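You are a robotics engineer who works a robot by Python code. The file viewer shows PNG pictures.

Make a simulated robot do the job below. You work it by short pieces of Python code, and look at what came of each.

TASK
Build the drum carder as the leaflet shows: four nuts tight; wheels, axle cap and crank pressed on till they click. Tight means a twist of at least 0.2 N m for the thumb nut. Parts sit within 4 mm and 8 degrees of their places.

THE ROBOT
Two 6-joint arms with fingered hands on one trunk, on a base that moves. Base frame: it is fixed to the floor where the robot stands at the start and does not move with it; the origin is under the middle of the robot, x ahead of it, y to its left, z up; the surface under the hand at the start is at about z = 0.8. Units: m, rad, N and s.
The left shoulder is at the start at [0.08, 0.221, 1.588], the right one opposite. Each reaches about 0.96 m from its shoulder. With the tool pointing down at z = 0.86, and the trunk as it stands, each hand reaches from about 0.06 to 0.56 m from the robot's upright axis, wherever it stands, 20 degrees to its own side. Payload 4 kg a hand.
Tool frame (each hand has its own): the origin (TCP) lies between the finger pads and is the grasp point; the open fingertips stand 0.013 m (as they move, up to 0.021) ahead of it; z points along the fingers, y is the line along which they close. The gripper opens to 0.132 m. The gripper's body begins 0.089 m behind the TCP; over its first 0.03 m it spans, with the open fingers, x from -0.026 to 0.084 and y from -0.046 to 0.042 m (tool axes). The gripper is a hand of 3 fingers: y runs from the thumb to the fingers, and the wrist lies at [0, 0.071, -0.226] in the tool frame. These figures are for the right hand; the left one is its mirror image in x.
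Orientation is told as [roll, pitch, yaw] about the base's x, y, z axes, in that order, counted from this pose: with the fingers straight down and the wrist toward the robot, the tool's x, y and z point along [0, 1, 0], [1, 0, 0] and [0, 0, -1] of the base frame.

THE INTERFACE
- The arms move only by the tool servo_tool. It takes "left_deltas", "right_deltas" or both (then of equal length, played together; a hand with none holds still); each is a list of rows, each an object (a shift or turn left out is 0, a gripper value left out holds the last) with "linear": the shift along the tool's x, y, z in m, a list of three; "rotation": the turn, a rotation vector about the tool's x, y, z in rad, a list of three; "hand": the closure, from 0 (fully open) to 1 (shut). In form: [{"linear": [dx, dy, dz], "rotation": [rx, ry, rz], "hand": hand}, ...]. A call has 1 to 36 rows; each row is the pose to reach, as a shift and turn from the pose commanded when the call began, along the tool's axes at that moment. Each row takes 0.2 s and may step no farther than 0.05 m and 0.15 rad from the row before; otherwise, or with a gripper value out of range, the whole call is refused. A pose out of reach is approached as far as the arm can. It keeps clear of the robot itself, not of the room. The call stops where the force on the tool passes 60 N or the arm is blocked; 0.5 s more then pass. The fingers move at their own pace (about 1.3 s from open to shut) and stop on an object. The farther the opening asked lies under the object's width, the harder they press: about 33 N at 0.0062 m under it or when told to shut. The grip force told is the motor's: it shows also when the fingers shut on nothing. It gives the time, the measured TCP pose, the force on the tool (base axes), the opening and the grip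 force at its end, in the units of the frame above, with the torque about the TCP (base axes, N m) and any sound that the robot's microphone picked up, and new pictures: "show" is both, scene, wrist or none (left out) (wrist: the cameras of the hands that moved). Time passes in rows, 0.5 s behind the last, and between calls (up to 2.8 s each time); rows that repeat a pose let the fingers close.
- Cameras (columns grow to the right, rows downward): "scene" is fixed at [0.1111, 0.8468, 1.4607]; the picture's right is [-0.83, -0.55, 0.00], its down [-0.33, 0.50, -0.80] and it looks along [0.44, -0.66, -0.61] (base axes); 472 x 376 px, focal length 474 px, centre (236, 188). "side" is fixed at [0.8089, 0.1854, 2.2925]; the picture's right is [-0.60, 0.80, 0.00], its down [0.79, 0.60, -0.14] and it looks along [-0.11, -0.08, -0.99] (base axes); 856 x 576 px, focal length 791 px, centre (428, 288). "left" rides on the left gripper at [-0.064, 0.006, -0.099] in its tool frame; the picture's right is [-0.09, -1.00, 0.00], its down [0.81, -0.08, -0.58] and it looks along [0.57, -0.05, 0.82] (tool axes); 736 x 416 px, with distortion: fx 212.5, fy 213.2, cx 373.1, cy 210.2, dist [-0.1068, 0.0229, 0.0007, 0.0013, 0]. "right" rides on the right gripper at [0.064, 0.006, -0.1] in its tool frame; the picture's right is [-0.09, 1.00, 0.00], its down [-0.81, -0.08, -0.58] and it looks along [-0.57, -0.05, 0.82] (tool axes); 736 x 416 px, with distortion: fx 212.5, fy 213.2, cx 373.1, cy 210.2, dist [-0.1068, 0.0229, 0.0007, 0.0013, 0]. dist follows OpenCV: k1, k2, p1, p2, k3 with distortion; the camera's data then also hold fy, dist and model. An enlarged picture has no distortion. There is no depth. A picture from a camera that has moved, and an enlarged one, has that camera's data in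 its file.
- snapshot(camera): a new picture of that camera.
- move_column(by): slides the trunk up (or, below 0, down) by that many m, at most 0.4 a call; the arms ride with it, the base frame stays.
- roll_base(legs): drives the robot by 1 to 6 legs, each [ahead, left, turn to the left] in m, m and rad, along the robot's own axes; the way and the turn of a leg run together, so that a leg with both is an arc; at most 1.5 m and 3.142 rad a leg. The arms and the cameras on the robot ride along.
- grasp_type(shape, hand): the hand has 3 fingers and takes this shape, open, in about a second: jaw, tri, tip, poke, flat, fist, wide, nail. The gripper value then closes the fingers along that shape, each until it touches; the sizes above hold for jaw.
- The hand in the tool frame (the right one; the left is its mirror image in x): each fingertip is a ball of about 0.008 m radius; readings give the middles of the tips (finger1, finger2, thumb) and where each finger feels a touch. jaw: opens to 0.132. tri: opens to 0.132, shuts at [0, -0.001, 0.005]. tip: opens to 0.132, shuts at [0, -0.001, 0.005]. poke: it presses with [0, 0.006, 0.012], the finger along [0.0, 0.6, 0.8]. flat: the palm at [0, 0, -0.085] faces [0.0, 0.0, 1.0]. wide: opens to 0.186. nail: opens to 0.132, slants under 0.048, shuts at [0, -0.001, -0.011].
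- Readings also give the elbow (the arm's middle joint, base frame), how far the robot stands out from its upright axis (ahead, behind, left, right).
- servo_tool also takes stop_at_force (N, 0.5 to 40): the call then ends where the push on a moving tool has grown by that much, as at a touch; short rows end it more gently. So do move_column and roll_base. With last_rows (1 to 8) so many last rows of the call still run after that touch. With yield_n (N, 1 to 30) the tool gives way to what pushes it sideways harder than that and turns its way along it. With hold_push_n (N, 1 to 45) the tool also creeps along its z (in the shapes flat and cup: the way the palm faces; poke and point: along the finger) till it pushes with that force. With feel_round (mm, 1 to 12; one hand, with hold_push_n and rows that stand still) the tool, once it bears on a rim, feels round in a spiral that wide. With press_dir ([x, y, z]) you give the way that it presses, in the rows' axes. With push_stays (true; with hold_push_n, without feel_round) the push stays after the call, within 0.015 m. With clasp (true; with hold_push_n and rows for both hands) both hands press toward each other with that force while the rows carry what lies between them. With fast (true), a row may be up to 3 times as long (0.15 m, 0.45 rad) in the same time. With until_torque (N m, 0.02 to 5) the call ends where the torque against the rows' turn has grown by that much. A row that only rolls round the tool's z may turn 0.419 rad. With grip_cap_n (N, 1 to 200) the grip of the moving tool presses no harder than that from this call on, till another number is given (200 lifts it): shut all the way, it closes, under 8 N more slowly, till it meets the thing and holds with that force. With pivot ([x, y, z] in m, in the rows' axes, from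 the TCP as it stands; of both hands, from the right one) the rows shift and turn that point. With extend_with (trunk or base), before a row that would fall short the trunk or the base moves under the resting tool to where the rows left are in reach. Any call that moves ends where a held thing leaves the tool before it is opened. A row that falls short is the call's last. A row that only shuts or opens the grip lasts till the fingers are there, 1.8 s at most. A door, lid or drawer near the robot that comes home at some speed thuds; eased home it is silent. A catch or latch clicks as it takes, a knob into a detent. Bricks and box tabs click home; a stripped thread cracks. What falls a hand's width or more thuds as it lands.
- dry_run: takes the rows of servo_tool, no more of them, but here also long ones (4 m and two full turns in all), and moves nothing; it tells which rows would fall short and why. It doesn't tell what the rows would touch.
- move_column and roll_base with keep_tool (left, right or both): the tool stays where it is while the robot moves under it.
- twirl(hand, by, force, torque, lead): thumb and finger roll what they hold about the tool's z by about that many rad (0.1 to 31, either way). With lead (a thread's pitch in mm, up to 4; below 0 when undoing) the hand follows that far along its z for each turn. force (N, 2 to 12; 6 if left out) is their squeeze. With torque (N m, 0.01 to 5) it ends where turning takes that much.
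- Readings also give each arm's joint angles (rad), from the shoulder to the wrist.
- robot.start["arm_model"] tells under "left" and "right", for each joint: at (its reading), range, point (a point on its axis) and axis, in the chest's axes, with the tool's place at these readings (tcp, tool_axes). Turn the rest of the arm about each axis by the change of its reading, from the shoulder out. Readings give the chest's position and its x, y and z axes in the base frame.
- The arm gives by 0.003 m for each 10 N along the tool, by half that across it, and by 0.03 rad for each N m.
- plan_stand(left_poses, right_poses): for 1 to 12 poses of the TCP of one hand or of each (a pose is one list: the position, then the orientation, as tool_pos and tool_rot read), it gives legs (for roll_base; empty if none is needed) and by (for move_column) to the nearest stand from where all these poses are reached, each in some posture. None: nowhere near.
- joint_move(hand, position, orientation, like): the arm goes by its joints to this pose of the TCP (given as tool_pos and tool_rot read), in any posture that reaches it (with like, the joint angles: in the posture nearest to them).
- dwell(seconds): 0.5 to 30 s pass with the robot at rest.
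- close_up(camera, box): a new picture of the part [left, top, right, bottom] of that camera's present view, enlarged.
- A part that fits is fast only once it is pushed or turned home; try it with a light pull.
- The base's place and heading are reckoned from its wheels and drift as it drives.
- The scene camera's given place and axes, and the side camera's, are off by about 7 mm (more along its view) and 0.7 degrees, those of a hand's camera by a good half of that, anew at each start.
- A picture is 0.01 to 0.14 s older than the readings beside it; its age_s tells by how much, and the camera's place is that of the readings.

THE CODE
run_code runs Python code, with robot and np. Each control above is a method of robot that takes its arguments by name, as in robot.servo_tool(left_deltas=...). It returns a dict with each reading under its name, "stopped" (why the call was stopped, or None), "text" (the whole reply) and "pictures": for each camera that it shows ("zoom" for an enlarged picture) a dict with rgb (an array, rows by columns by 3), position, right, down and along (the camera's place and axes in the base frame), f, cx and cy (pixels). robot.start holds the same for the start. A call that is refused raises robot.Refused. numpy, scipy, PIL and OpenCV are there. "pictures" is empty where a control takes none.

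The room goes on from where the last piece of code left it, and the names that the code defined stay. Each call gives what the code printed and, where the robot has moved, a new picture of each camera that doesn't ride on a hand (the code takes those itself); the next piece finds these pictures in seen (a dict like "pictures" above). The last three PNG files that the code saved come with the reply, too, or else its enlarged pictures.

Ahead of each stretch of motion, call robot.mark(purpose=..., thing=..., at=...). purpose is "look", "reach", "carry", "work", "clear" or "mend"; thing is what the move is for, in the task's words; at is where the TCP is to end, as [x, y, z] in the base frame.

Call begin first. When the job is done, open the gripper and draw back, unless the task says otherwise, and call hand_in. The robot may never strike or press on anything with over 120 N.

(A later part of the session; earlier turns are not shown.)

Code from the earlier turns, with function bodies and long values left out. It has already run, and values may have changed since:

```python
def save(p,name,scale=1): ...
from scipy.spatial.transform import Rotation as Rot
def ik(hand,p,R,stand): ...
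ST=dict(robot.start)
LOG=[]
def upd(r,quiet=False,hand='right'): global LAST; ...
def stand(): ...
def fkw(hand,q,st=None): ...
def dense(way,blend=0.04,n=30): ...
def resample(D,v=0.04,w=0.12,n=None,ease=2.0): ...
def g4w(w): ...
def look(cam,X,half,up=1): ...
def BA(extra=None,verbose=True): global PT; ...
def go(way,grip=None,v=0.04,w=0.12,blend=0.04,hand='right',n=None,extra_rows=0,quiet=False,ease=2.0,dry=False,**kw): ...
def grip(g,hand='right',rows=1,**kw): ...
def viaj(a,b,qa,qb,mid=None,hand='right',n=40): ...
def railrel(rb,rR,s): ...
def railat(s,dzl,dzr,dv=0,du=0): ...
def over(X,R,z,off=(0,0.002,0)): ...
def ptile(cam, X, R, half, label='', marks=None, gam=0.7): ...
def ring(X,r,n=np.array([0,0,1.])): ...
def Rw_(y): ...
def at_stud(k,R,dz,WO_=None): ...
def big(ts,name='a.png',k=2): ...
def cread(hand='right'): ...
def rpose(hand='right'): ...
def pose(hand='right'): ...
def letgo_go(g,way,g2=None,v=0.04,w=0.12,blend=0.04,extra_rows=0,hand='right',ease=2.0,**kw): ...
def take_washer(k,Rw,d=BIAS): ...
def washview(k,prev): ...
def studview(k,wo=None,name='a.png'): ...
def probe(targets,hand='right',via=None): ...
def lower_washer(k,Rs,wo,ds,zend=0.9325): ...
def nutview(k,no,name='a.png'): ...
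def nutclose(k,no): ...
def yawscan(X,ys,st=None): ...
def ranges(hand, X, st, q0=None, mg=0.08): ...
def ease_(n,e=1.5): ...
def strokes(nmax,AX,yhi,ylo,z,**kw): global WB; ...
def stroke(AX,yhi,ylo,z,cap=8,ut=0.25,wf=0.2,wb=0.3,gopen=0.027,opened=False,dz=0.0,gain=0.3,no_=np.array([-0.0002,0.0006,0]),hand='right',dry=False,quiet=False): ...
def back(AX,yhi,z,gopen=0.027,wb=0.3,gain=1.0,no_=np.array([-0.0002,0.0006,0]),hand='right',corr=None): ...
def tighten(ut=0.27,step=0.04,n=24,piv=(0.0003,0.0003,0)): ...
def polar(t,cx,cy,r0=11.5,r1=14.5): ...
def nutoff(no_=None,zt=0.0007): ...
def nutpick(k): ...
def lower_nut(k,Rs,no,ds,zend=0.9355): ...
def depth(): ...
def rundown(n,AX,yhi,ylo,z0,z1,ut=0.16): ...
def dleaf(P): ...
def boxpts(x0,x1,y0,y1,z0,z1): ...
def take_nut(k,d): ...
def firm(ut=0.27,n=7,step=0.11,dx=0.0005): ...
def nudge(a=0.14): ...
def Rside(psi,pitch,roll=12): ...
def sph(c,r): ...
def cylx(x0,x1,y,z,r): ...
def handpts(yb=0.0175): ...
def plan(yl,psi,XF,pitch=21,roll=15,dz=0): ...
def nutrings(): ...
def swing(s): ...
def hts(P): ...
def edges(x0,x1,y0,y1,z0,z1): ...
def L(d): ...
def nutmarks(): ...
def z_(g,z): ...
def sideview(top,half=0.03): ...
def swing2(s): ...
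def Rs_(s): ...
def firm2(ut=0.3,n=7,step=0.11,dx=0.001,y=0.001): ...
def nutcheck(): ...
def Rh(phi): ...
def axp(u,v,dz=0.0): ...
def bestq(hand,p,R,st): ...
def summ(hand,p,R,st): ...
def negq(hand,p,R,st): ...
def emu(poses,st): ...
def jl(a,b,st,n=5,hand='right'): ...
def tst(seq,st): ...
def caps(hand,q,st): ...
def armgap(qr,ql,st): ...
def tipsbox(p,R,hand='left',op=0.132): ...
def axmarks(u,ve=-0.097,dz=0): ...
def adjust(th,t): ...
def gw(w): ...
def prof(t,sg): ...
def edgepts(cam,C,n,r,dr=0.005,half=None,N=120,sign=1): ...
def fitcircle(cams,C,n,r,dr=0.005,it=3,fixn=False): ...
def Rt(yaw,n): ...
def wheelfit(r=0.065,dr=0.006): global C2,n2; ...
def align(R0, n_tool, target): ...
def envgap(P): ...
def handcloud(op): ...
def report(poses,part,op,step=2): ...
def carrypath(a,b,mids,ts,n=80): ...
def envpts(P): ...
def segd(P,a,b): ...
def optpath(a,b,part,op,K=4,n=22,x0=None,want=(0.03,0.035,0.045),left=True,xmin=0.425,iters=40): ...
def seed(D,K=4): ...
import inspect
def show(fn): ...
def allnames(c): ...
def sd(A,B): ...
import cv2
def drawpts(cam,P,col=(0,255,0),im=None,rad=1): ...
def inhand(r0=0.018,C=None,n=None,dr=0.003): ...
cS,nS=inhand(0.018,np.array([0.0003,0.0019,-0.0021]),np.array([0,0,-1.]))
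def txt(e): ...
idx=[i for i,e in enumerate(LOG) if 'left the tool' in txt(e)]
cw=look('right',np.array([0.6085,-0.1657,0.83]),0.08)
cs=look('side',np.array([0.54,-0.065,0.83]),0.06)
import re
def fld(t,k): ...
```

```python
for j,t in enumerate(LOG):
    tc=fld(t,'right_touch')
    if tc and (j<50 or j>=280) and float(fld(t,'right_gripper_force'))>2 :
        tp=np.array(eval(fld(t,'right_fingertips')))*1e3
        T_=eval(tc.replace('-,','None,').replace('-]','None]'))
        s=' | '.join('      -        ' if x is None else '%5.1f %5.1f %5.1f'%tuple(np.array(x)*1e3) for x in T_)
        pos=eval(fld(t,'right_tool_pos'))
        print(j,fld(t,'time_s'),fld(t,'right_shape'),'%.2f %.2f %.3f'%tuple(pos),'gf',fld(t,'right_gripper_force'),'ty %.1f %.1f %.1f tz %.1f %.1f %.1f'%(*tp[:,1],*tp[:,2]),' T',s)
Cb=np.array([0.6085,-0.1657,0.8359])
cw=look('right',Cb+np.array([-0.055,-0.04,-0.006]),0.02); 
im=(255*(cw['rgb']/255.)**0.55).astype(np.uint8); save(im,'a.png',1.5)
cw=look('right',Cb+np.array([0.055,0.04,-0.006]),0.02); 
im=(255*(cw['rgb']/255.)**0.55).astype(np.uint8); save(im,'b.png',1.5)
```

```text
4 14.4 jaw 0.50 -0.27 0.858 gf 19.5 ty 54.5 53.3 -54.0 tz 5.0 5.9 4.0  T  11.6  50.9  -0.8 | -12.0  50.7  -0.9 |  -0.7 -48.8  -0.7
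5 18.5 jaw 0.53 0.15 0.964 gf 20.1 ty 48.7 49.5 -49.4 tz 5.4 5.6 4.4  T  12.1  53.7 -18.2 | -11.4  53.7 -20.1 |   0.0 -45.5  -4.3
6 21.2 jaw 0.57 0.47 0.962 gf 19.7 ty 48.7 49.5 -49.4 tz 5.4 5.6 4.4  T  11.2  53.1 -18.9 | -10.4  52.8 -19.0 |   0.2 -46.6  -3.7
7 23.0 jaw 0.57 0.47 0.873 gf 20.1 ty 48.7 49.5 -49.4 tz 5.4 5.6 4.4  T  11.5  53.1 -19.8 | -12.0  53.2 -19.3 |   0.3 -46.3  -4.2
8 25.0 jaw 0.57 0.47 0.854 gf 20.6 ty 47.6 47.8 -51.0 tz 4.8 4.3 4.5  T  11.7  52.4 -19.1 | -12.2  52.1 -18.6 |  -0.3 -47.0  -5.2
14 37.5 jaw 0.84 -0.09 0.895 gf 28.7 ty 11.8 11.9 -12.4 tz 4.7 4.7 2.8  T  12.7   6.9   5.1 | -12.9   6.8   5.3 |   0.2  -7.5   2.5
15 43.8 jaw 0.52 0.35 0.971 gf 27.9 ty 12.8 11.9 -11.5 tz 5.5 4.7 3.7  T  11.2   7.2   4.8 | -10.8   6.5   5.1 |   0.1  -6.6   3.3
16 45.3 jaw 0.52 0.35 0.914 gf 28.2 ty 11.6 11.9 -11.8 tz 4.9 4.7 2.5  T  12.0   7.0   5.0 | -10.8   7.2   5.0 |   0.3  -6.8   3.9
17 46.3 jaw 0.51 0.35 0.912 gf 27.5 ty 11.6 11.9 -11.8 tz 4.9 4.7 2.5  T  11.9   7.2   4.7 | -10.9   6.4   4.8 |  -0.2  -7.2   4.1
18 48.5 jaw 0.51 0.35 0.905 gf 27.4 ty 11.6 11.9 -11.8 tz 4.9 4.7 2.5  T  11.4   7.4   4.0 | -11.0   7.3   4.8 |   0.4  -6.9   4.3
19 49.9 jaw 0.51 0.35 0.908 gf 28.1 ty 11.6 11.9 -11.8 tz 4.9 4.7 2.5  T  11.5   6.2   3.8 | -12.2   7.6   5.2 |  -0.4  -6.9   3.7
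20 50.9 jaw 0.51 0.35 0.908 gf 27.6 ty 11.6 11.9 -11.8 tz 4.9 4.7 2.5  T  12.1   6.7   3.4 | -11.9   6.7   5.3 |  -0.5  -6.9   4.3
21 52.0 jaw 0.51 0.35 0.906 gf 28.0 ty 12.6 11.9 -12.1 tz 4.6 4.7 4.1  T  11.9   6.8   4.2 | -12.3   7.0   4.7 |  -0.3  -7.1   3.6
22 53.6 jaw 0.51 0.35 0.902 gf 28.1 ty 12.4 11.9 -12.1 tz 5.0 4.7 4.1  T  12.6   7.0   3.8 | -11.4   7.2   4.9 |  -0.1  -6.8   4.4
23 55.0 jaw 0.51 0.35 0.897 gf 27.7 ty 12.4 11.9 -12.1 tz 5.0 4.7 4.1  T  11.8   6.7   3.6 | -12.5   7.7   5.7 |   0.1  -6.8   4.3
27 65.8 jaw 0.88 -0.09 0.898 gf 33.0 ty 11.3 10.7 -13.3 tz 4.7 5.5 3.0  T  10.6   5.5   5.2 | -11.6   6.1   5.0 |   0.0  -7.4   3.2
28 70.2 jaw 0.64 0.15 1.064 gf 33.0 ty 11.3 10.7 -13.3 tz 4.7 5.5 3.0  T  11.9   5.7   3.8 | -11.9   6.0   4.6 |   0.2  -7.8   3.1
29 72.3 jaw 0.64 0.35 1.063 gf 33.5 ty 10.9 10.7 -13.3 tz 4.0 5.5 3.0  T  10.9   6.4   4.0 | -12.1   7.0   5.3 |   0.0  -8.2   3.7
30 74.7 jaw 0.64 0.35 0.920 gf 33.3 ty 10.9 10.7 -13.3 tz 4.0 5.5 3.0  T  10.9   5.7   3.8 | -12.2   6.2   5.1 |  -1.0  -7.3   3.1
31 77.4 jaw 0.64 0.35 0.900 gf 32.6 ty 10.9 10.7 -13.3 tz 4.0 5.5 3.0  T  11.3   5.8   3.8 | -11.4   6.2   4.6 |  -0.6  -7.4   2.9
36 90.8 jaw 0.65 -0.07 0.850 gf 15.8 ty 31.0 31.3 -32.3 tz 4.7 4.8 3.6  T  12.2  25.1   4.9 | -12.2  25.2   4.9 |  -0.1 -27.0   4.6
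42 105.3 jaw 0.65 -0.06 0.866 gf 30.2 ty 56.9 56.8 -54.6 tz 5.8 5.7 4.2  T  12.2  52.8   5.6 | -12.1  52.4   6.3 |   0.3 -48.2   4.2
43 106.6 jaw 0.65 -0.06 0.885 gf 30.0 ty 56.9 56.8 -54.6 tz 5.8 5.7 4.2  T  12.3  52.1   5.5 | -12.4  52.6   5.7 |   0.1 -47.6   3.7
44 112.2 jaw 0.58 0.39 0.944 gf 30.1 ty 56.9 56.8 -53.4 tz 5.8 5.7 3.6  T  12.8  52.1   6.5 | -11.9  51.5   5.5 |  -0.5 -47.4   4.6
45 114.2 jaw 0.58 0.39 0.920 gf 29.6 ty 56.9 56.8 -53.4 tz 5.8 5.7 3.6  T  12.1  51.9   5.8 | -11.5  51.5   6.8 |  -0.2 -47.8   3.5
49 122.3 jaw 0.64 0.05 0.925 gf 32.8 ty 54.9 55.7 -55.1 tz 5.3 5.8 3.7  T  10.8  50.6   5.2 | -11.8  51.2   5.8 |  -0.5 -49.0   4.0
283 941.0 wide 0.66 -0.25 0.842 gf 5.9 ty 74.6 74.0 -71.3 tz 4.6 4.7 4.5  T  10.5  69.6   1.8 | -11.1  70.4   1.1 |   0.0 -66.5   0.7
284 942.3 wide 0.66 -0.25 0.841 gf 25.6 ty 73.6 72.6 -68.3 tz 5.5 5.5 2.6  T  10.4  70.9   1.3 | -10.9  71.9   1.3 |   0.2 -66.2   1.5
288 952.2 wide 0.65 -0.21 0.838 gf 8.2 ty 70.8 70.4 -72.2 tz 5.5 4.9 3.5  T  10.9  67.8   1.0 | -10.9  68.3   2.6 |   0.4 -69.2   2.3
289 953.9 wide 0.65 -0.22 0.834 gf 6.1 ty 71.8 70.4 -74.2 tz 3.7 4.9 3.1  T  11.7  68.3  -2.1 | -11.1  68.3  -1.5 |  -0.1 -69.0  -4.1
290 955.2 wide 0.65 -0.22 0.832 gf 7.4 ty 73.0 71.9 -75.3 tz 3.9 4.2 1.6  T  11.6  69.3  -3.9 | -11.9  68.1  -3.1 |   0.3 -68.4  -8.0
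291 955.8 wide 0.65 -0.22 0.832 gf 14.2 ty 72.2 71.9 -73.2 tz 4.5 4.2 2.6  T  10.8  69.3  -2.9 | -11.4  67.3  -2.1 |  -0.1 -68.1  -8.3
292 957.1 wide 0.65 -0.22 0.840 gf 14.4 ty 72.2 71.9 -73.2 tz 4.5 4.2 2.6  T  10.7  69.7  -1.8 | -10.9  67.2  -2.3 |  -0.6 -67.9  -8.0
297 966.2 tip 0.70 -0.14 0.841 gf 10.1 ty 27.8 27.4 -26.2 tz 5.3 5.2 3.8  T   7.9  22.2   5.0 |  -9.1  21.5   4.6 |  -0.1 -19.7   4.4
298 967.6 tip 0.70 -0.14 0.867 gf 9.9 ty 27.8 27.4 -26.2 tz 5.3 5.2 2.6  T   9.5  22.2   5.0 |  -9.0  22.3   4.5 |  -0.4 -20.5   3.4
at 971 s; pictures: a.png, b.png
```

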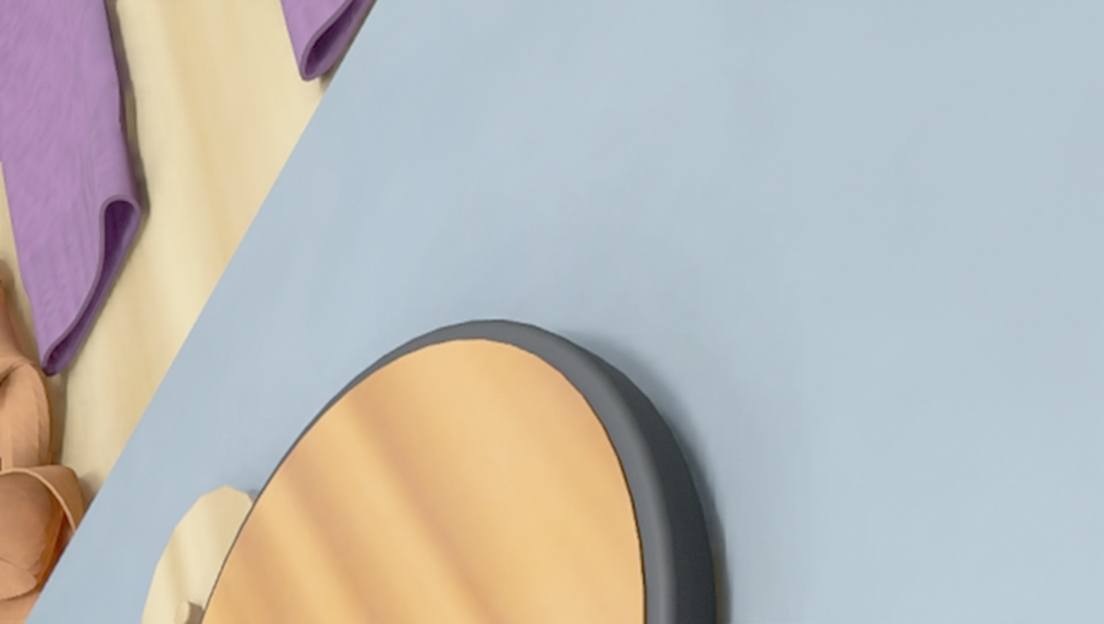

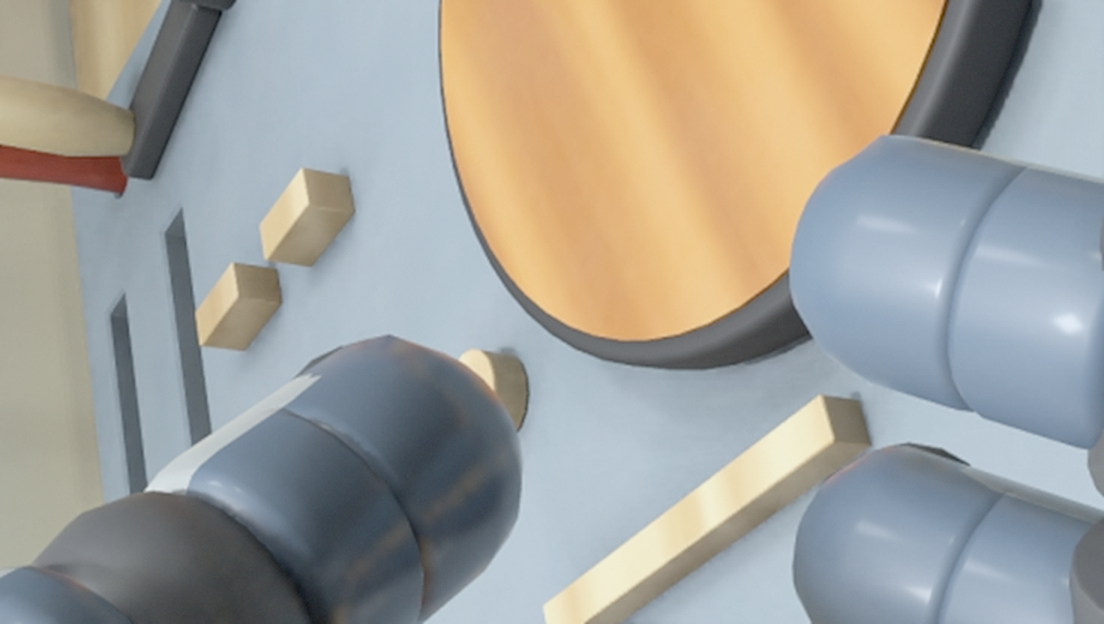

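```python
import os,glob
print(os.getcwd())
fs=sorted(glob.glob('*.png'),key=os.path.getmtime)
print(len(fs), fs[-12:])
for j in range(99,105):
    t=LOG[j]; print(j,fld(t,'right_shape'),fld(t,'right_tool_pos'),fld(t,'right_grip_width'),fld(t,'right_fingertips'),fld(t,'right_touch'))
for j in range(280,294):
    t=LOG[j]; print(j,fld(t,'time_s'),fld(t,'right_shape'),fld(t,'right_tool_pos'),fld(t,'right_grip_width'),fld(t,'right_gripper_force'),fld(t,'right_force'),fld(t,'right_fingertips'),fld(t,'right_touch'))
```

```text
/workdir/runs/start0
3 ['c.png', 'a.png', 'b.png']
99 nail [0.5318, 0.049, 0.9571] 0.1308 [[0.0114, 0.0677, 0.0078], [-0.0126, 0.0706, 0.0069], [0.0002, -0.0691, 0.0059]] None
100 nail [0.5502, 0.022, 0.8511] 0.0277 [[0.0124, 0.0214, -0.011], [-0.0117, 0.0223, -0.0117], [0.0001, -0.0227, -0.0118]] None
101 nail [0.5498, 0.0215, 0.8237] 0.0279 [[0.0124, 0.0214, -0.011], [-0.0117, 0.0223, -0.0117], [0.0001, -0.0227, -0.0118]] None
102 nail [0.5498, 0.0211, 0.8201] 0.0279 [[0.0124, 0.0214, -0.011], [-0.0117, 0.0223, -0.0117], [0.0001, -0.0227, -0.0118]] None
103 nail [0.5504, 0.0212, 0.8171] 0.0285 [[0.0124, 0.0214, -0.011], [-0.0117, 0.0223, -0.0117], [0.0001, -0.0227, -0.0118]] [-, -, [0.0011, -0.0217, -0.0014]]
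104 nail [0.5506, 0.0215, 0.8169] 0.005 [[0.0116, 0.0101, -0.0116], [-0.0125, 0.0102, -0.0101], [0.0, -0.0121, -0.0131]] [[0.0072, 0.0041, -0.0035], [-0.0073, 0.004, -0.0027], [-0.0017, -0.0088, -0.0046]]
280 935.6 wide [0.6613, -0.2528, 0.8964] 0.1847 0.0 [-0.7, -0.1, -0.5] [[0.0123, 0.1009, -0.0116], [-0.0121, 0.1011, -0.0123], [0.0004, -0.102, -0.0144]] None
281 937.7 wide [0.6599, -0.2537, 0.86] 0.1537 0.0 [0.4, 0.6, -1.2] [[0.0124, 0.0849, -0.0009], [-0.0125, 0.0853, -0.0007], [0.0001, -0.0849, -0.0023]] None
282 939.1 wide [0.6597, -0.2523, 0.8395] 0.1536 0.1 [0.7, -0.5, 0.3] [[0.0124, 0.0849, -0.0009], [-0.0125, 0.0853, -0.0007], [0.0001, -0.0849, -0.0023]] None
283 941.0 wide [0.6613, -0.2525, 0.8416] 0.1271 5.9 [0.8, -2.0, 0.4] [[0.012, 0.0746, 0.0046], [-0.0124, 0.074, 0.0047], [0.0001, -0.0713, 0.0045]] [[0.0105, 0.0696, 0.0018], [-0.0111, 0.0704, 0.0011], [0.0, -0.0665, 0.0007]]
284 942.3 wide [0.6613, -0.253, 0.8414] 0.1223 25.6 [1.2, -4.3, 1.0] [[0.0122, 0.0736, 0.0055], [-0.0123, 0.0726, 0.0055], [0.0009, -0.0683, 0.0026]] [[0.0104, 0.0709, 0.0013], [-0.0109, 0.0719, 0.0013], [0.0002, -0.0662, 0.0015]]
285 944.0 wide [0.6613, -0.2521, 0.8561] 0.119 0.0 [-0.8, 0.1, 0.3] [[0.012, 0.067, 0.0058], [-0.0121, 0.0676, 0.0051], [-0.0001, -0.0694, 0.0039]] None
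286 949.3 wide [0.6525, -0.2126, 0.8645] 0.1544 0.0 [-0.4, -0.7, 0.7] [[0.0117, 0.0861, -0.0023], [-0.0122, 0.0851, -0.0022], [0.0001, -0.0869, -0.0025]] None
287 950.9 wide [0.6533, -0.2144, 0.8376] 0.1475 0.1 [-0.1, 0.2, -0.3] [[0.0118, 0.0836, -0.0001], [-0.012, 0.0828, -0.0004], [-0.0003, -0.0847, -0.0015]] None
288 952.2 wide [0.6534, -0.2144, 0.8379] 0.1237 8.2 [-0.6, 0.1, 1.2] [[0.0126, 0.0708, 0.0055], [-0.0116, 0.0704, 0.0049], [-0.0001, -0.0722, 0.0035]] [[0.0109, 0.0678, 0.001], [-0.0109, 0.0683, 0.0026], [0.0004, -0.0692, 0.0023]]
289 953.9 wide [0.6531, -0.2166, 0.8338] 0.1229 6.1 [1.1, 0.4, 2.1] [[0.0119, 0.0718, 0.0037], [-0.0116, 0.0704, 0.0049], [0.0001, -0.0742, 0.0031]] [[0.0117, 0.0683, -0.0021], [-0.0111, 0.0683, -0.0015], [-0.0001, -0.069, -0.0041]]
290 955.2 wide [0.6538, -0.216, 0.8319] 0.1225 7.4 [0.7, -0.3, 1.3] [[0.0118, 0.073, 0.0039], [-0.0126, 0.0719, 0.0042], [0.0, -0.0753, 0.0016]] [[0.0116, 0.0693, -0.0039], [-0.0119, 0.0681, -0.0031], [0.0003, -0.0684, -0.008]]
291 955.8 wide [0.6542, -0.2161, 0.8324] 0.1218 14.2 [1.0, -1.3, 1.1] [[0.0122, 0.0722, 0.0045], [-0.0126, 0.0719, 0.0042], [-0.0001, -0.0732, 0.0026]] [[0.0108, 0.0693, -0.0029], [-0.0114, 0.0673, -0.0021], [-0.0001, -0.0681, -0.0083]]
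292 957.1 wide [0.6521, -0.2195, 0.8398] 0.1218 14.4 [0.2, -0.2, -1.6] [[0.0122, 0.0722, 0.0045], [-0.0126, 0.0719, 0.0042], [-0.0001, -0.0732, 0.0026]] [[0.0107, 0.0697, -0.0018], [-0.0109, 0.0672, -0.0023], [-0.0006, -0.0679, -0.008]]
293 959.2 wide [0.5834, -0.1328, 0.9132] 0.1174 0.0 [0.0, 0.7, -0.5] [[0.012, 0.0652, 0.0055], [-0.0125, 0.0659, 0.0054], [0.0002, -0.0672, 0.0039]] None
at 971 s; pictures: none, as the robot has not moved
```

```python
print([k for k in PT])
Z=look('side',np.array([0.545,-0.065,0.829]),0.04)
def hitz(cam,u,z):
    d=np.array(cam['along'])+(u[0]-cam['cx'])/cam['f']*np.array(cam['right'])+(u[1]-cam['cy'])/cam.get('fy',cam['f'])*np.array(cam['down'])
    o=np.array(cam['position']); return o+d*(z-o[2])/d[2]
g=Z['rgb'].astype(int); m=((g[...,0]-g[...,2])>60).astype(np.uint8)
nl,lab,stt,cen=cv2.connectedComponentsWithStats(m)
for k in range(1,nl):
    if stt[k,4]>300: print(stt[k],np.round(hitz(Z,cen[k],0.8295),4))
save(Z,'a.png')
for k in PT: 
    try: print(k,np.round(PT[k],4))
    except Exception as e: pass
```

```text
['W1', 'W2', 'W3', 'W4', 'axB', 'axS', 'bFL', 'bFR', 'bNL', 'bNR', 'bigw', 'hole', 'hub', 'mFL', 'mFR', 'mNL', 'mNR', 'matFL', 'matNL', 'matNR', 'nutA', 'nutB', 'nutC', 'nutD', 'railF_L', 'railF_R', 'railN_L', 'railN_R', 'sF_LF', 'sF_LN', 'sF_RF', 'sF_RN', 'sN_LF', 'sN_LN', 'sN_RF', 'sN_RN', 'smallw', 'studFL', 'studFR', 'studNL', 'studNR', 'trayFL', 'trayFR', 'trayNL', 'trayNR', 't2FL', 't2FR', 't2NL', 't2NR', 'sFL', 'sNL', 'sNR', 'sFR', 'n4']
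[  638     0   218   123 14255] [ 0.4163 -0.0248  0.8295]
[    0    51   258   403 85341] [ 0.5965 -0.1513  0.8295]
[ 391  216  115  111 9538] [ 0.5368 -0.0632  0.8295]
[665 297  32  29 451] [0.5026 0.0025 0.8295]
[790 379  33  32 838] [0.5    0.0504 0.8295]
[211 449  34  39 632] [ 0.6298 -0.079   0.8295]
[180 491  40  39 777] [ 0.6452 -0.0783  0.8295]
[ 319  505   78   71 1263] [ 0.6274 -0.0326  0.8295]
W1 [0.4969 0.0976 0.8294]
W2 [0.4992 0.0497 0.8294]
W3 [0.5013 0.0015 0.8293]
W4 [ 0.5034 -0.0462  0.8295]
axB [0.5444 0.0556 0.8834]
axS [ 0.5497 -0.0595  0.8451]
bFL [0.6477 0.5562 0.8245]
bFR [0.6757 0.1678 0.8245]
bNL [0.4683 0.5433 0.8245]
bNR [0.4963 0.1548 0.8242]
bigw [ 0.6634 -0.2434  0.8406]
hole [0.5838 0.1908 0.8247]
hub [ 0.7918 -0.2949  0.8346]
mFL [0.573  0.4949 0.8245]
mFR [0.5764 0.4526 0.8244]
mNL [0.5509 0.4931 0.8245]
mNR [0.554  0.451  0.8244]
matFL [0.8982 0.1453 0.8169]
matNL [0.4189 0.124  0.8171]
matNR [ 0.4396 -0.3352  0.8171]
nutA [0.7481 0.1005 0.8309]
nutB [ 0.5485 -0.1414  0.8308]
nutC [ 4.522e-01 -4.000e-04  8.305e-01]
nutD [0.448  0.0954 0.8305]
railF_L [0.7871 0.0606 0.8421]
railF_R [ 0.8003 -0.2392  0.8425]
railN_L [0.747  0.0589 0.8419]
railN_R [ 0.7604 -0.2408  0.8427]
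sF_LF [0.6297 0.5261 0.8244]
sF_LN [0.6138 0.5249 0.8245]
sF_RF [0.654  0.1946 0.8246]
sF_RN [0.6376 0.1934 0.8245]
sN_LF [0.5061 0.5173 0.8245]
sN_LN [0.4899 0.5161 0.8247]
sN_RF [0.5298 0.186  0.8245]
sN_RN [0.514  0.1848 0.8246]
smallw [ 0.7003 -0.1287  0.8401]
studFL [0.8768 0.0649 0.9289]
studFR [ 0.8899 -0.2348  0.9281]
studNL [0.8317 0.063  0.9287]
studNR [ 0.845  -0.2367  0.9283]
trayFL [ 0.5493 -0.2288  0.8633]
trayFR [ 0.5533 -0.3166  0.8639]
trayNL [ 0.4502 -0.2337  0.8637]
trayNR [ 0.4539 -0.3211  0.8637]
t2FL [0.6059 0.5211 0.9703]
t2FR [0.6116 0.4339 0.9709]
t2NL [0.5082 0.5143 0.9874]
t2NR [0.5149 0.4276 0.9884]
sFL [0.6234 0.5099 0.9314]
sNL [0.4991 0.5011 0.9313]
sNR [0.5206 0.2018 0.9315]
sFR [0.6447 0.2105 0.9313]
n4 [ 0.5235 -0.1259  0.8305]
at 971 s; pictures: a.png
```

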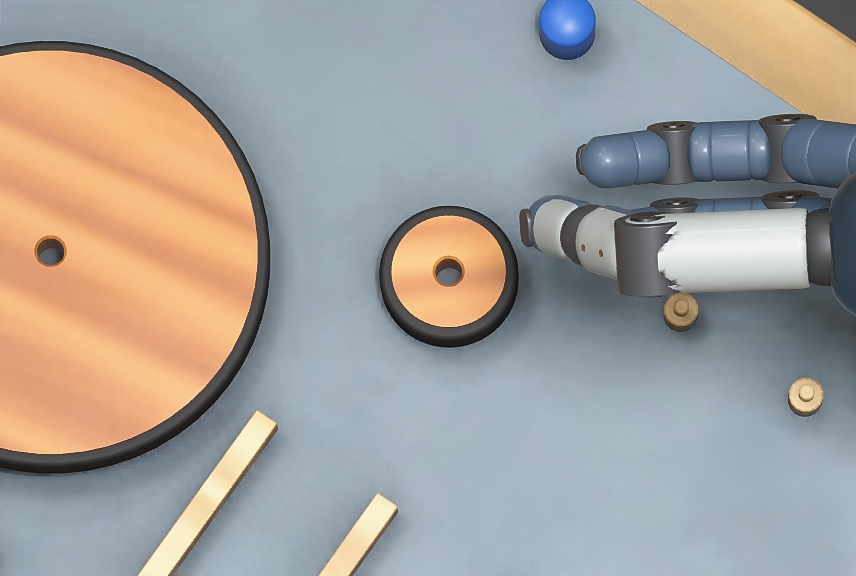

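```python
w_=np.array([0.537,-0.0632,0.8295])
Rp=Rw_(95)
pre=np.array([w_[0],w_[1]-0.0013,0.852])
p,R=pose('right')
mid=(np.array([0.535,-0.06,0.90]),Rot.from_rotvec(0.72*Rot.from_matrix(Rp@R.T).as_rotvec()).as_matrix()@R)
Dm=dense([(p,R),mid,(pre,Rp)],0.03) if False else None
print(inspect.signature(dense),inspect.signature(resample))
go([mid,(pre,Rp)],v=0.025,w=0.12,dry=True)
from scipy.spatial.transform import Slerp
def lin(ws,n=12):
    out=[]
    for (p0,R0),(p1,R1) in zip(ws[:-1],ws[1:]):
        rv_=Rot.from_matrix(R1@R0.T).as_rotvec()
        out+=[(p0+(p1-p0)*s,Rot.from_rotvec(rv_*s).as_matrix()@R0) for s in np.linspace(0,1,n,endpoint=False)]
    return out+[ws[-1]]
report(lin([(p,R),mid,(pre,Rp)]),np.zeros((3,3)),0.055,step=3)
```

```text
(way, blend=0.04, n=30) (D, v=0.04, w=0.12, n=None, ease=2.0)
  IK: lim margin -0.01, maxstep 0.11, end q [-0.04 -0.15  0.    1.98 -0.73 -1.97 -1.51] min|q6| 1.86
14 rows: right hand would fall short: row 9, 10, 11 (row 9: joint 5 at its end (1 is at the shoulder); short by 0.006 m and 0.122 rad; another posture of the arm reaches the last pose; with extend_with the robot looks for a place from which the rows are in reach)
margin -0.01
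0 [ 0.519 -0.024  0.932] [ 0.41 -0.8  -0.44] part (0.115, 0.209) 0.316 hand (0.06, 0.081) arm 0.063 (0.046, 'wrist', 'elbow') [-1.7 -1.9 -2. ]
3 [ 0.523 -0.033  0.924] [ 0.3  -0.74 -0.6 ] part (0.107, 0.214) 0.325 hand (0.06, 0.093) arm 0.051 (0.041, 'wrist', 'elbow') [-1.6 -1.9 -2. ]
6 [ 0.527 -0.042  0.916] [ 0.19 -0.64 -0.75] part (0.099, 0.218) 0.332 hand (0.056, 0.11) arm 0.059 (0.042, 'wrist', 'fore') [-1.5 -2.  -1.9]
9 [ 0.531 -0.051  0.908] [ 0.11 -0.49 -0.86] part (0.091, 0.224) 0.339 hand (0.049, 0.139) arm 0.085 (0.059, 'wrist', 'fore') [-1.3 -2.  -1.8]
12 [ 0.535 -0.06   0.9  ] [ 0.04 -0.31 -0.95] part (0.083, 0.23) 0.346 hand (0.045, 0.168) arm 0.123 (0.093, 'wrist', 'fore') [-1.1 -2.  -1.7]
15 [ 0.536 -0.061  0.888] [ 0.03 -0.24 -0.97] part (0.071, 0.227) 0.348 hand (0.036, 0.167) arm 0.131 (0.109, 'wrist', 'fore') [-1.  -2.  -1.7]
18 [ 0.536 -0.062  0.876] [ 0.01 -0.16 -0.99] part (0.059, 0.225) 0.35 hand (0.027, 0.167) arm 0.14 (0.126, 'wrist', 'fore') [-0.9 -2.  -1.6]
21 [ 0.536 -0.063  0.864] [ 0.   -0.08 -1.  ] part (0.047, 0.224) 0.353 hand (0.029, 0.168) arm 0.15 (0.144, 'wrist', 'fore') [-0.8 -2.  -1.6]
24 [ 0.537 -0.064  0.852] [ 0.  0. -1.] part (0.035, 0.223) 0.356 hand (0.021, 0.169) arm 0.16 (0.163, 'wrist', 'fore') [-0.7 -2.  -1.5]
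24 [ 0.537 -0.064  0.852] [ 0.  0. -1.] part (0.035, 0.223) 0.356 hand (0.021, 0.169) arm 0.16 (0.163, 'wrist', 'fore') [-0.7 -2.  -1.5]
at 971 s; pictures: scene, side
```

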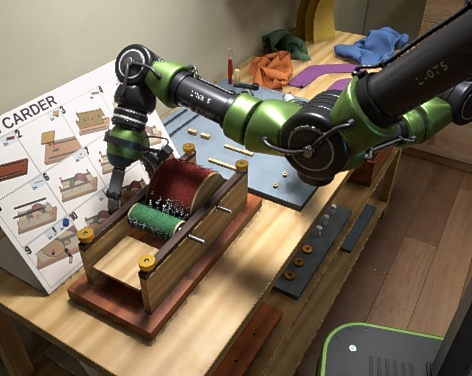

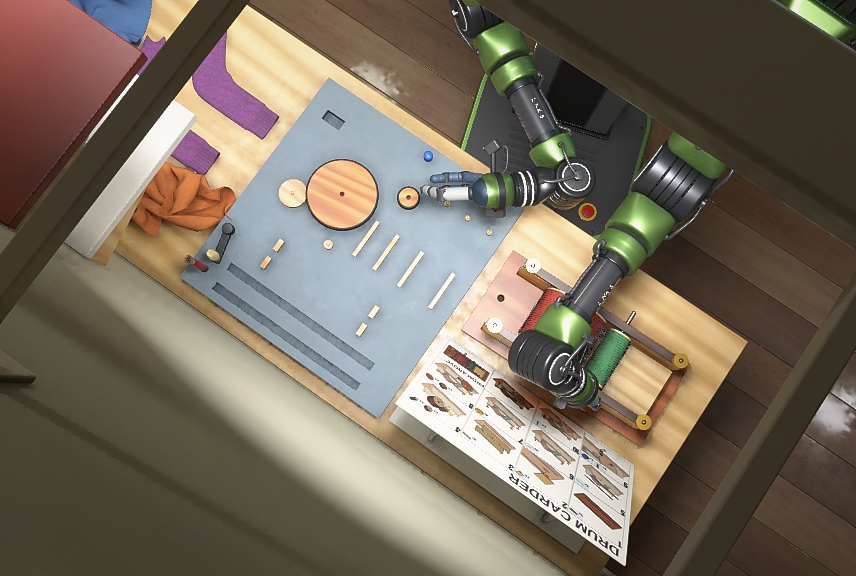

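```python
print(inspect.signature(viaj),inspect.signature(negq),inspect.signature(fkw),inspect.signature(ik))
Rp=Rw_(102)
pre=np.array([w_[0]+0.0003,w_[1]-0.0013,0.852])
st=stand()
qa=np.array(ST['right_joint angles']); qb=negq('right',pre,Rp,st) if len(inspect.signature(negq).parameters)>=4 else None
print(qb)
```

```text
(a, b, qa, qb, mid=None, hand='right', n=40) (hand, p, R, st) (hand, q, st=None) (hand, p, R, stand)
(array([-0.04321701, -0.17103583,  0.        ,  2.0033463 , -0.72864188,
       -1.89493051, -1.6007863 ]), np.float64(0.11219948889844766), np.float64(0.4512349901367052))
at 971 s; pictures: none, as the robot has not moved
```

```python
qb=qb[0]
D=viaj((p,R),(pre,Rp),qa,qb)
for pp,RR in D[::5]: print(np.round(pp,3))
report(D,np.zeros((3,3)),0.055,step=5)
go(D[1:],v=0.025,w=0.12,blend=0.0,dry=True)
```

```text
[ 0.519 -0.024  0.932]
[ 0.524 -0.04   0.913]
[ 0.527 -0.053  0.895]
[ 0.528 -0.062  0.88 ]
[ 0.528 -0.067  0.867]
[ 0.529 -0.069  0.858]
[ 0.531 -0.069  0.852]
[ 0.534 -0.067  0.85 ]
margin 0.11
0 [ 0.519 -0.024  0.932] [ 0.41 -0.8  -0.44] part (0.115, 0.209) 0.316 hand (0.06, 0.081) arm 0.063 (0.046, 'wrist', 'elbow') [-1.7 -1.9 -2. ]
5 [ 0.524 -0.04   0.913] [ 0.32 -0.76 -0.56] part (0.096, 0.215) 0.331 hand (0.044, 0.095) arm 0.049 (0.055, 'wrist', 'elbow') [-1.6 -1.9 -2. ]
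10 [ 0.527 -0.053  0.895] [ 0.23 -0.7  -0.68] part (0.078, 0.221) 0.343 hand (0.029, 0.107) arm 0.044 (0.068, 'wrist', 'fore') [-1.5 -1.9 -1.9]
15 [ 0.528 -0.062  0.88 ] [ 0.15 -0.61 -0.78] part (0.062, 0.225) 0.353 hand (0.015, 0.121) arm 0.05 (0.077, 'wrist', 'fore') [-1.3 -1.9 -1.9]
20 [ 0.528 -0.067  0.867] [ 0.08 -0.5  -0.86] part (0.05, 0.227) 0.359 hand (0.005, 0.137) arm 0.064 (0.089, 'wrist', 'fore') [-1.2 -1.9 -1.8]
25 [ 0.529 -0.069  0.858] [ 0.03 -0.38 -0.92] part (0.04, 0.228) 0.362 hand (-0.0, 0.155) arm 0.085 (0.105, 'wrist', 'fore') [-1.1 -1.9 -1.8]
30 [ 0.531 -0.069  0.852] [-0.   -0.25 -0.97] part (0.035, 0.227) 0.363 hand (-0.0, 0.161) arm 0.111 (0.124, 'wrist', 'fore') [-1.  -1.9 -1.7]
35 [ 0.534 -0.067  0.85 ] [-0.01 -0.11 -0.99] part (0.033, 0.225) 0.36 hand (0.002, 0.164) arm 0.138 (0.146, 'wrist', 'fore') [-0.8 -1.9 -1.6]
39 [ 0.537 -0.064  0.852] [ 0.  0. -1.] part (0.035, 0.223) 0.356 hand (0.021, 0.167) arm 0.161 (0.164, 'wrist', 'fore') [-0.7 -1.9 -1.6]
  IK: lim margin 0.11, maxstep 0.09, end q [-0.04 -0.17  0.    2.   -0.73 -1.89 -1.6 ] min|q6| 1.85
14 rows: every row is in reach
at 971 s; pictures: scene, side
```

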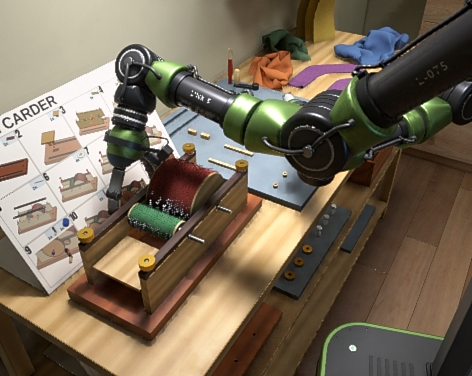

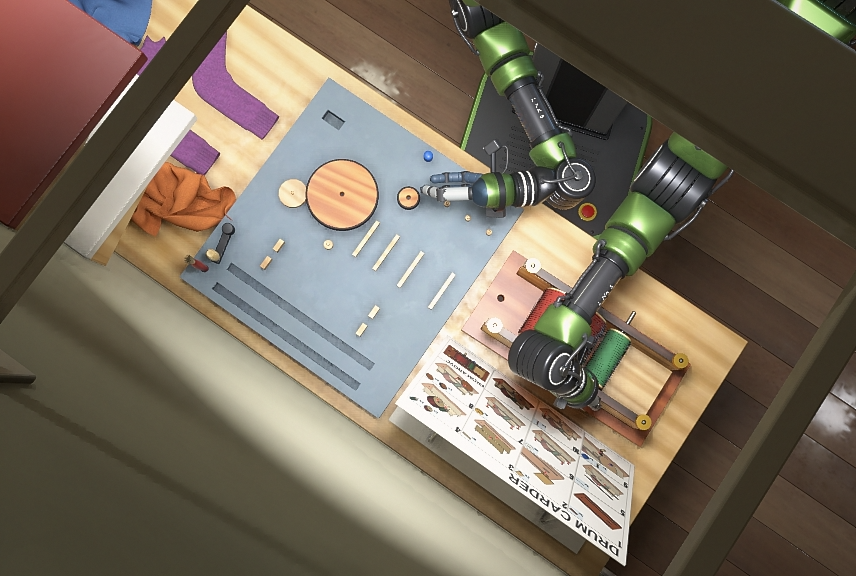

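```python
D=[(pp+np.array([0.004,0.002,0.024])*np.sin(np.pi*(i/39)**1.5),RR) for i,(pp,RR) in enumerate(D)]
report(D,np.zeros((3,3)),0.055,step=6)
robot.mark(purpose='mend',thing='small wheel',at=[float(w_[0]),float(w_[1]),0.832])
g1=g4w(0.050)
r=go(D[1:],grip=g1,v=0.025,w=0.12,blend=0.0)
p,R=pose('right')
res=fitcircle(['right'],w_.copy(),np.array([0,0,1.]),0.018,dr=0.004)
print('wheel in tool',np.round(R.T@(res[0]-p),4), ST['right_fingertips'])
save(look('right',w_,0.04),'a.png')
```

```text
margin 0.09
0 [ 0.519 -0.024  0.932] [ 0.41 -0.8  -0.44] part (0.115, 0.209) 0.316 hand (0.06, 0.081) arm 0.063 (0.046, 'wrist', 'elbow') [-1.7 -1.9 -2. ]
6 [ 0.526 -0.043  0.914] [ 0.3  -0.75 -0.59] part (0.096, 0.218) 0.333 hand (0.046, 0.099) arm 0.049 (0.055, 'wrist', 'elbow') [-1.6 -1.9 -2. ]
12 [ 0.529 -0.056  0.901] [ 0.19 -0.67 -0.72] part (0.084, 0.226) 0.344 hand (0.035, 0.114) arm 0.052 (0.064, 'wrist', 'fore') [-1.4 -1.9 -2. ]
18 [ 0.531 -0.064  0.892] [ 0.1  -0.55 -0.83] part (0.074, 0.23) 0.352 hand (0.029, 0.134) arm 0.07 (0.074, 'wrist', 'fore') [-1.3 -1.9 -1.9]
24 [ 0.533 -0.067  0.883] [ 0.04 -0.41 -0.91] part (0.066, 0.231) 0.355 hand (0.024, 0.157) arm 0.097 (0.093, 'wrist', 'fore') [-1.1 -1.9 -1.8]
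30 [ 0.534 -0.067  0.872] [-0.   -0.25 -0.97] part (0.055, 0.229) 0.356 hand (0.02, 0.166) arm 0.124 (0.118, 'wrist', 'fore') [-1.  -1.9 -1.8]
36 [ 0.536 -0.066  0.859] [-0.01 -0.08 -1.  ] part (0.042, 0.225) 0.356 hand (0.012, 0.166) arm 0.149 (0.148, 'wrist', 'fore') [-0.8 -1.9 -1.7]
39 [ 0.537 -0.064  0.852] [ 0.  0. -1.] part (0.035, 0.223) 0.356 hand (0.021, 0.167) arm 0.161 (0.164, 'wrist', 'fore') [-0.7 -1.9 -1.6]
  IK: lim margin 0.09, maxstep 0.09, end q [-0.04 -0.17  0.    2.   -0.73 -1.89 -1.6 ] min|q6| 1.85
t 974.7 stopped None | pos [ 0.5358 -0.0641  0.8527] rpy [  0.16  -0.13 101.46] F [0.2, -0.9, 0.8] T [-0.03, -0.02, -0.02] w 0.0505 gf 0.1 q [-0.056, -0.168, 0.0, 2.011, -0.73, -1.911, -1.593]
   > right joints allow a turn about the tool's z of: [0.175, -1.396]
['right'] C [ 0.5381 -0.063   0.8328] n [-0.0035 -0.0047  1.    ] pts 120 med res 0.013
wheel in tool [-0.0025  0.0006  0.0199] [[0.0119, 0.0329, 0.0051], [-0.0124, 0.033, 0.0054], [0.0002, -0.0337, 0.0043]]
at 975 s; pictures: scene, side, a.png
```

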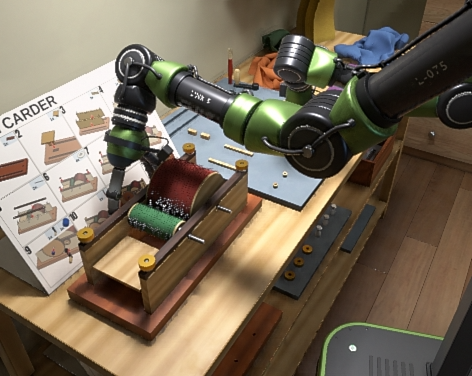

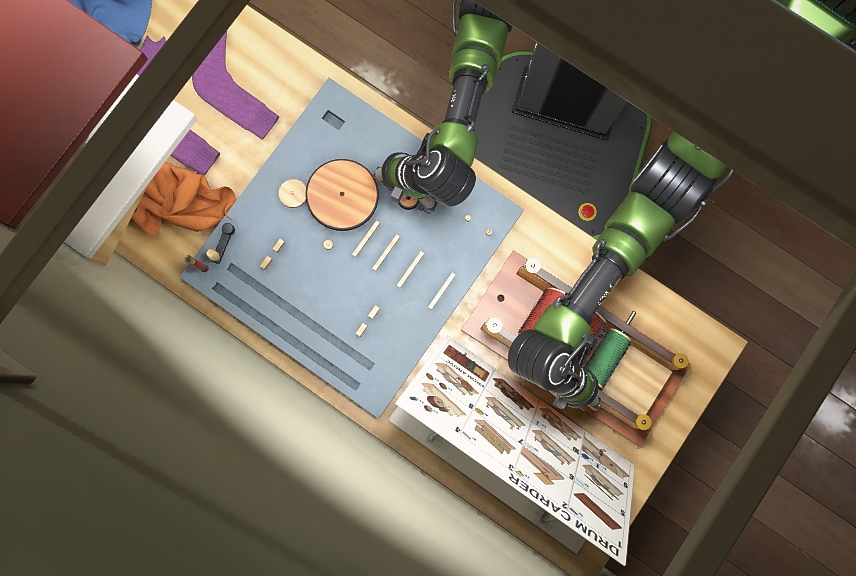

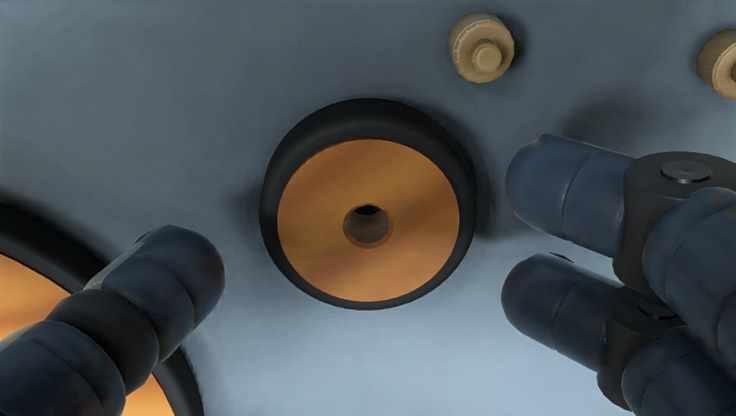

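```python
w_=res[0].copy()
Rg=Rp@Rot.from_rotvec([-0.025,0,0]).as_matrix()
tgt=w_-Rg@np.array([0,0.0014,0]); tgt[2]=0.8365
r=go([(tgt,Rg)],v=0.008,n=4)
p,R=pose('right')
res=fitcircle(['right'],w_.copy(),np.array([0,0,1.]),0.018,dr=0.004)
cw_=R.T@(res[0]-p); print('wheel in tool',np.round(cw_,4))
d=R@np.array([cw_[0],cw_[1]-0.0014,0])
r=go([(p+d+np.array([0,0,-0.003]),R),(p+d+np.array([0,0,-0.008]),R)],n=10,ease=0.0,blend=0.0,stop_at_force=2.5)
p,R=pose('right')
res=fitcircle(['right'],w_.copy(),np.array([0,0,1.]),0.018,dr=0.004)
cw_=R.T@(res[0]-p); print('wheel in tool',np.round(cw_,4),np.round(R.T@res[1],3),ST['right_fingertips'])
save(look('right',w_,0.04),'a.png')
```

```text
t 975.9 stopped None | pos [ 0.5388 -0.0642  0.836 ] rpy [-3.0000e-02 -1.2100e+00  1.0211e+02] F [-0.1, -0.2, 0.0] T [-0.01, 0.02, 0.0] w 0.0505 gf 0.0 q [-0.038, -0.171, 0.0, 1.972, -0.7, -1.859, -1.578]
   > right joints allow a turn about the tool's z of: [0.175, -1.396]
['right'] C [ 0.5383 -0.0624  0.8321] n [-0.0047 -0.0054  1.    ] pts 120 med res 0.013
wheel in tool [0.0001 0.0018 0.004 ]
  IK: lim margin 0.16, maxstep 0.00, end q [-0.03 -0.18  0.    1.94 -0.69 -1.83 -1.56] min|q6| 1.83
t 978.0 stopped stopped in row 8 (right hand): the force on the tool changed by as much as was asked; the commanded pose now lies on the row's line, as far along as the tool got | pos [ 0.5373 -0.0638  0.8337] rpy [-7.0000e-02 -1.1000e+00  1.0207e+02] F [-0.8, 0.0, 0.1] T [0.01, 0.01, -0.01] w 0.0504 gf 0.1 q [-0.044, -0.173, 0.0, 1.963, -0.7, -1.852, -1.567]
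   > right joints allow a turn about the tool's z of: [0.175, -1.396]
   > stopped in row 8 (right hand): the force on the tool changed by as much as was asked; the commanded pose now lies on the row's line, as far along as the tool got
['right'] C [ 0.5373 -0.0629  0.8334] n [-0.0034 -0.0054  1.    ] pts 120 med res 0.015
wheel in tool [-0.0002  0.0009  0.0003] [ 0.003  0.015 -1.   ] [[0.0119, 0.0329, 0.0051], [-0.0124, 0.033, 0.0054], [0.0002, -0.0337, 0.0043]]
at 978 s; pictures: scene, side, a.png
```

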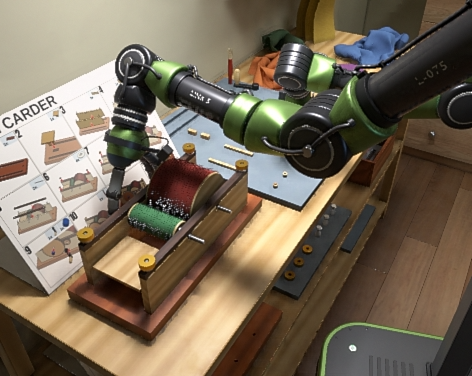

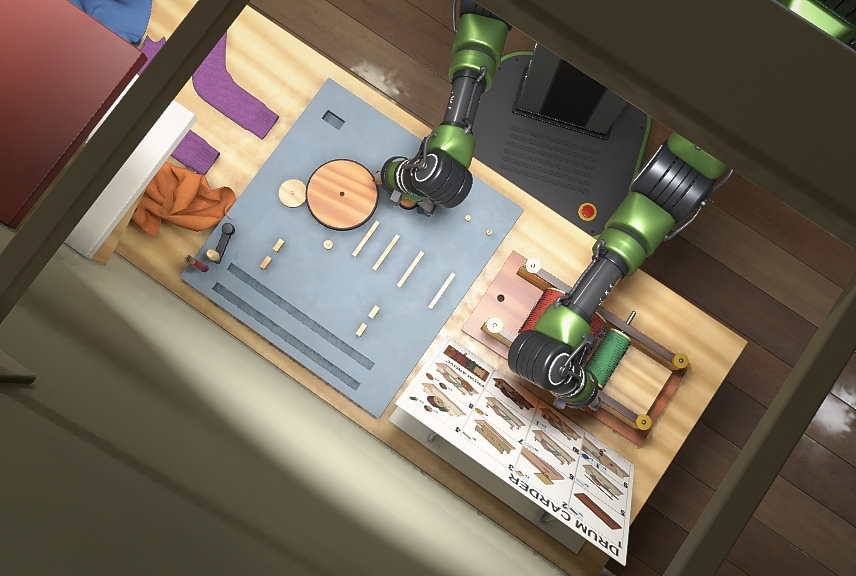

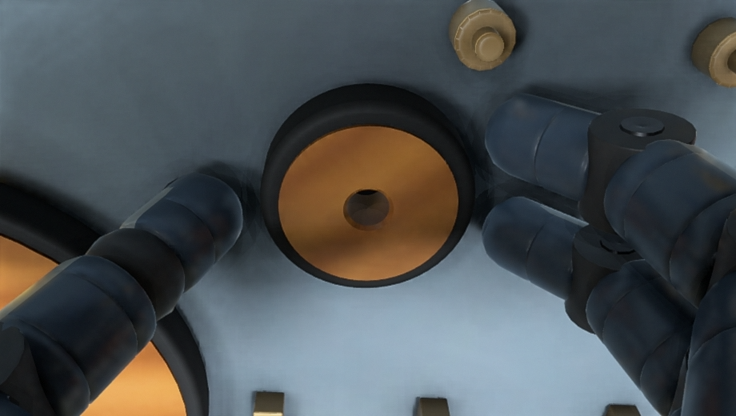

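```python
gS=g4w(0.031)
r=grip(gS,grip_cap_n=5)
def wstate(C=None,n=None):
    global cS,nS
    cS,nS=inhand(0.018,cS if C is None else C,nS if n is None else n,dr=0.004)
    print('  wheel in tool mm',np.round(cS*1e3,2),'n',np.round(nS,3),'gf',ST['right_gripper_force'],'tips',np.round(np.array(ST['right_fingertips'])*1e3,1).tolist())
wstate(cw_,np.array([0,0,-1.]))
save(look('right',w_,0.04),'a.png')
```

```text
t 979.3 stopped None | pos [ 0.5382 -0.0643  0.8327] rpy [  0.15  -1.62 102.21] F [0.7, -0.3, 0.6] T [-0.01, -0.03, -0.03] w 0.0389 gf 4.9 q [-0.035, -0.171, 0.0, 1.962, -0.691, -1.852, -1.573]
   > right_touch: [[0.0097, 0.021, 0.0056], [-0.0096, 0.0199, 0.0048], [0.0004, -0.0219, 0.0042]]
   > right joints allow a turn about the tool's z of: [0.175, -1.396]
   tips [[0.0121, 0.0267, 0.0044], [-0.0123, 0.0256, 0.0052], [-0.001, -0.0265, 0.003]]
['right'] C [ 0.538  -0.0639  0.8329] n [-0.0095  0.0011  1.    ] pts 120 med res 0.016
  wheel in tool mm [ 0.09  0.46 -0.15] n [ 0.012  0.031 -0.999] gf 4.9 tips [[12.1, 26.7, 4.4], [-12.3, 25.6, 5.2], [-1.0, -26.5, 3.0]]
at 979 s; pictures: scene, side, a.png
```

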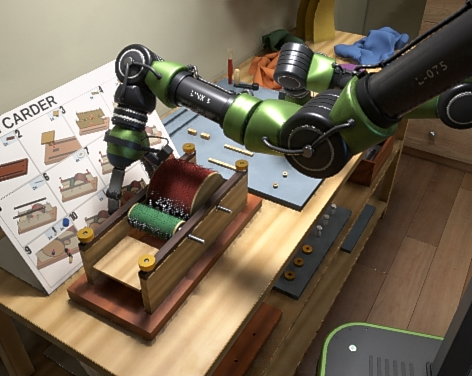

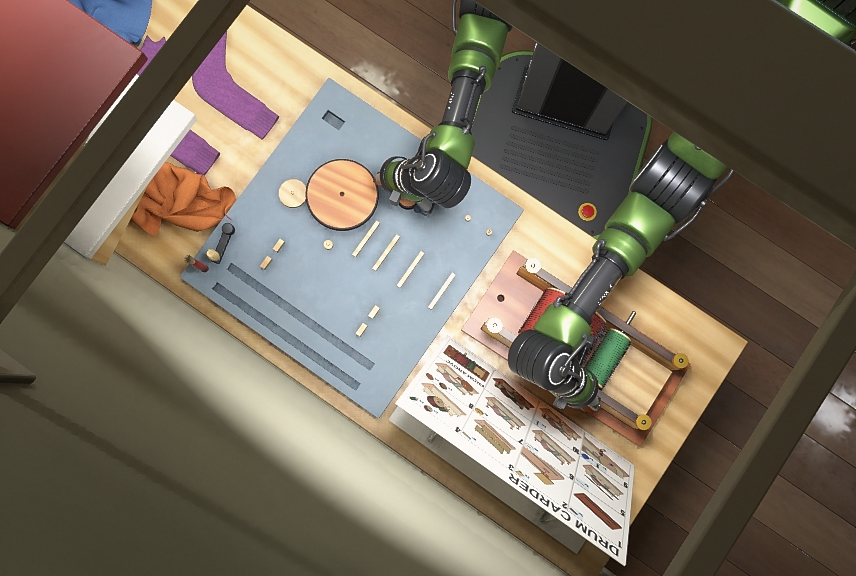

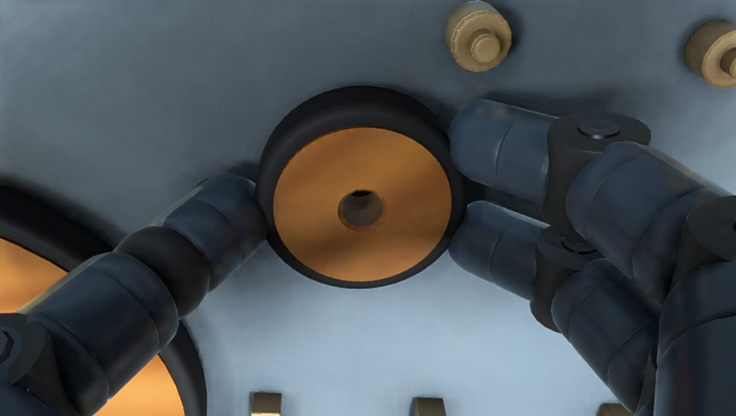

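```python
p,R=pose('right')
r=go([(p+np.array([0,0,0.006]),R)],n=2)
wstate()
r=upd(robot.dwell(seconds=1.5),True); wstate(); print(ST.get('right_touch'))
r=upd(robot.dwell(seconds=1.5),True); wstate(); print(ST.get('right_touch'))
save(look('right',pose('right')[0],0.04),'a.png')
```

```text
t 980.3 stopped None | pos [ 0.5392 -0.0656  0.8381] rpy [  0.25  -1.65 102.22] F [0.4, 0.1, -0.3] T [-0.01, 0.01, 0.01] w 0.0389 gf 5.2 q [-0.035, -0.168, 0.0, 1.976, -0.695, -1.864, -1.585]
   > right_touch: [[0.0101, 0.021, 0.0049], [-0.0086, 0.0202, 0.0045], [0.0004, -0.021, 0.0046]]
   > right joints allow a turn about the tool's z of: [0.175, -1.396]
['right'] C [ 0.5389 -0.0651  0.8381] n [-0.0086  0.0053  0.9999] pts 120 med res 0.017
  wheel in tool mm [0.11 0.5  0.01] n [ 0.012  0.036 -0.999] gf 5.2 tips [[12.1, 26.7, 4.4], [-12.3, 25.6, 5.2], [-1.0, -26.5, 3.0]]
['right'] C [ 0.5376 -0.0645  0.8384] n [-0.005   0.0058  1.    ] pts 120 med res 0.016
  wheel in tool mm [ 0.17  0.53 -0.06] n [ 0.009  0.035 -0.999] gf 5.1 tips [[12.1, 26.7, 4.4], [-12.3, 25.6, 5.2], [-1.0, -26.5, 3.0]]
[[0.0103, 0.0209, 0.0048], [-0.0097, 0.0193, 0.0049], [-0.0001, -0.0208, 0.0035]]
['right'] C [ 0.5377 -0.0644  0.8384] n [-0.0079  0.006   1.    ] pts 120 med res 0.016
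  wheel in tool mm [0.11 0.5  0.01] n [ 0.012  0.036 -0.999] gf 5.1 tips [[12.1, 26.7, 4.4], [-12.3, 25.6, 5.2], [-1.0, -26.5, 3.0]]
[[0.0094, 0.021, 0.0053], [-0.0088, 0.0201, 0.0052], [-0.0005, -0.0208, 0.0046]]
at 983 s; pictures: scene, side, a.png
```

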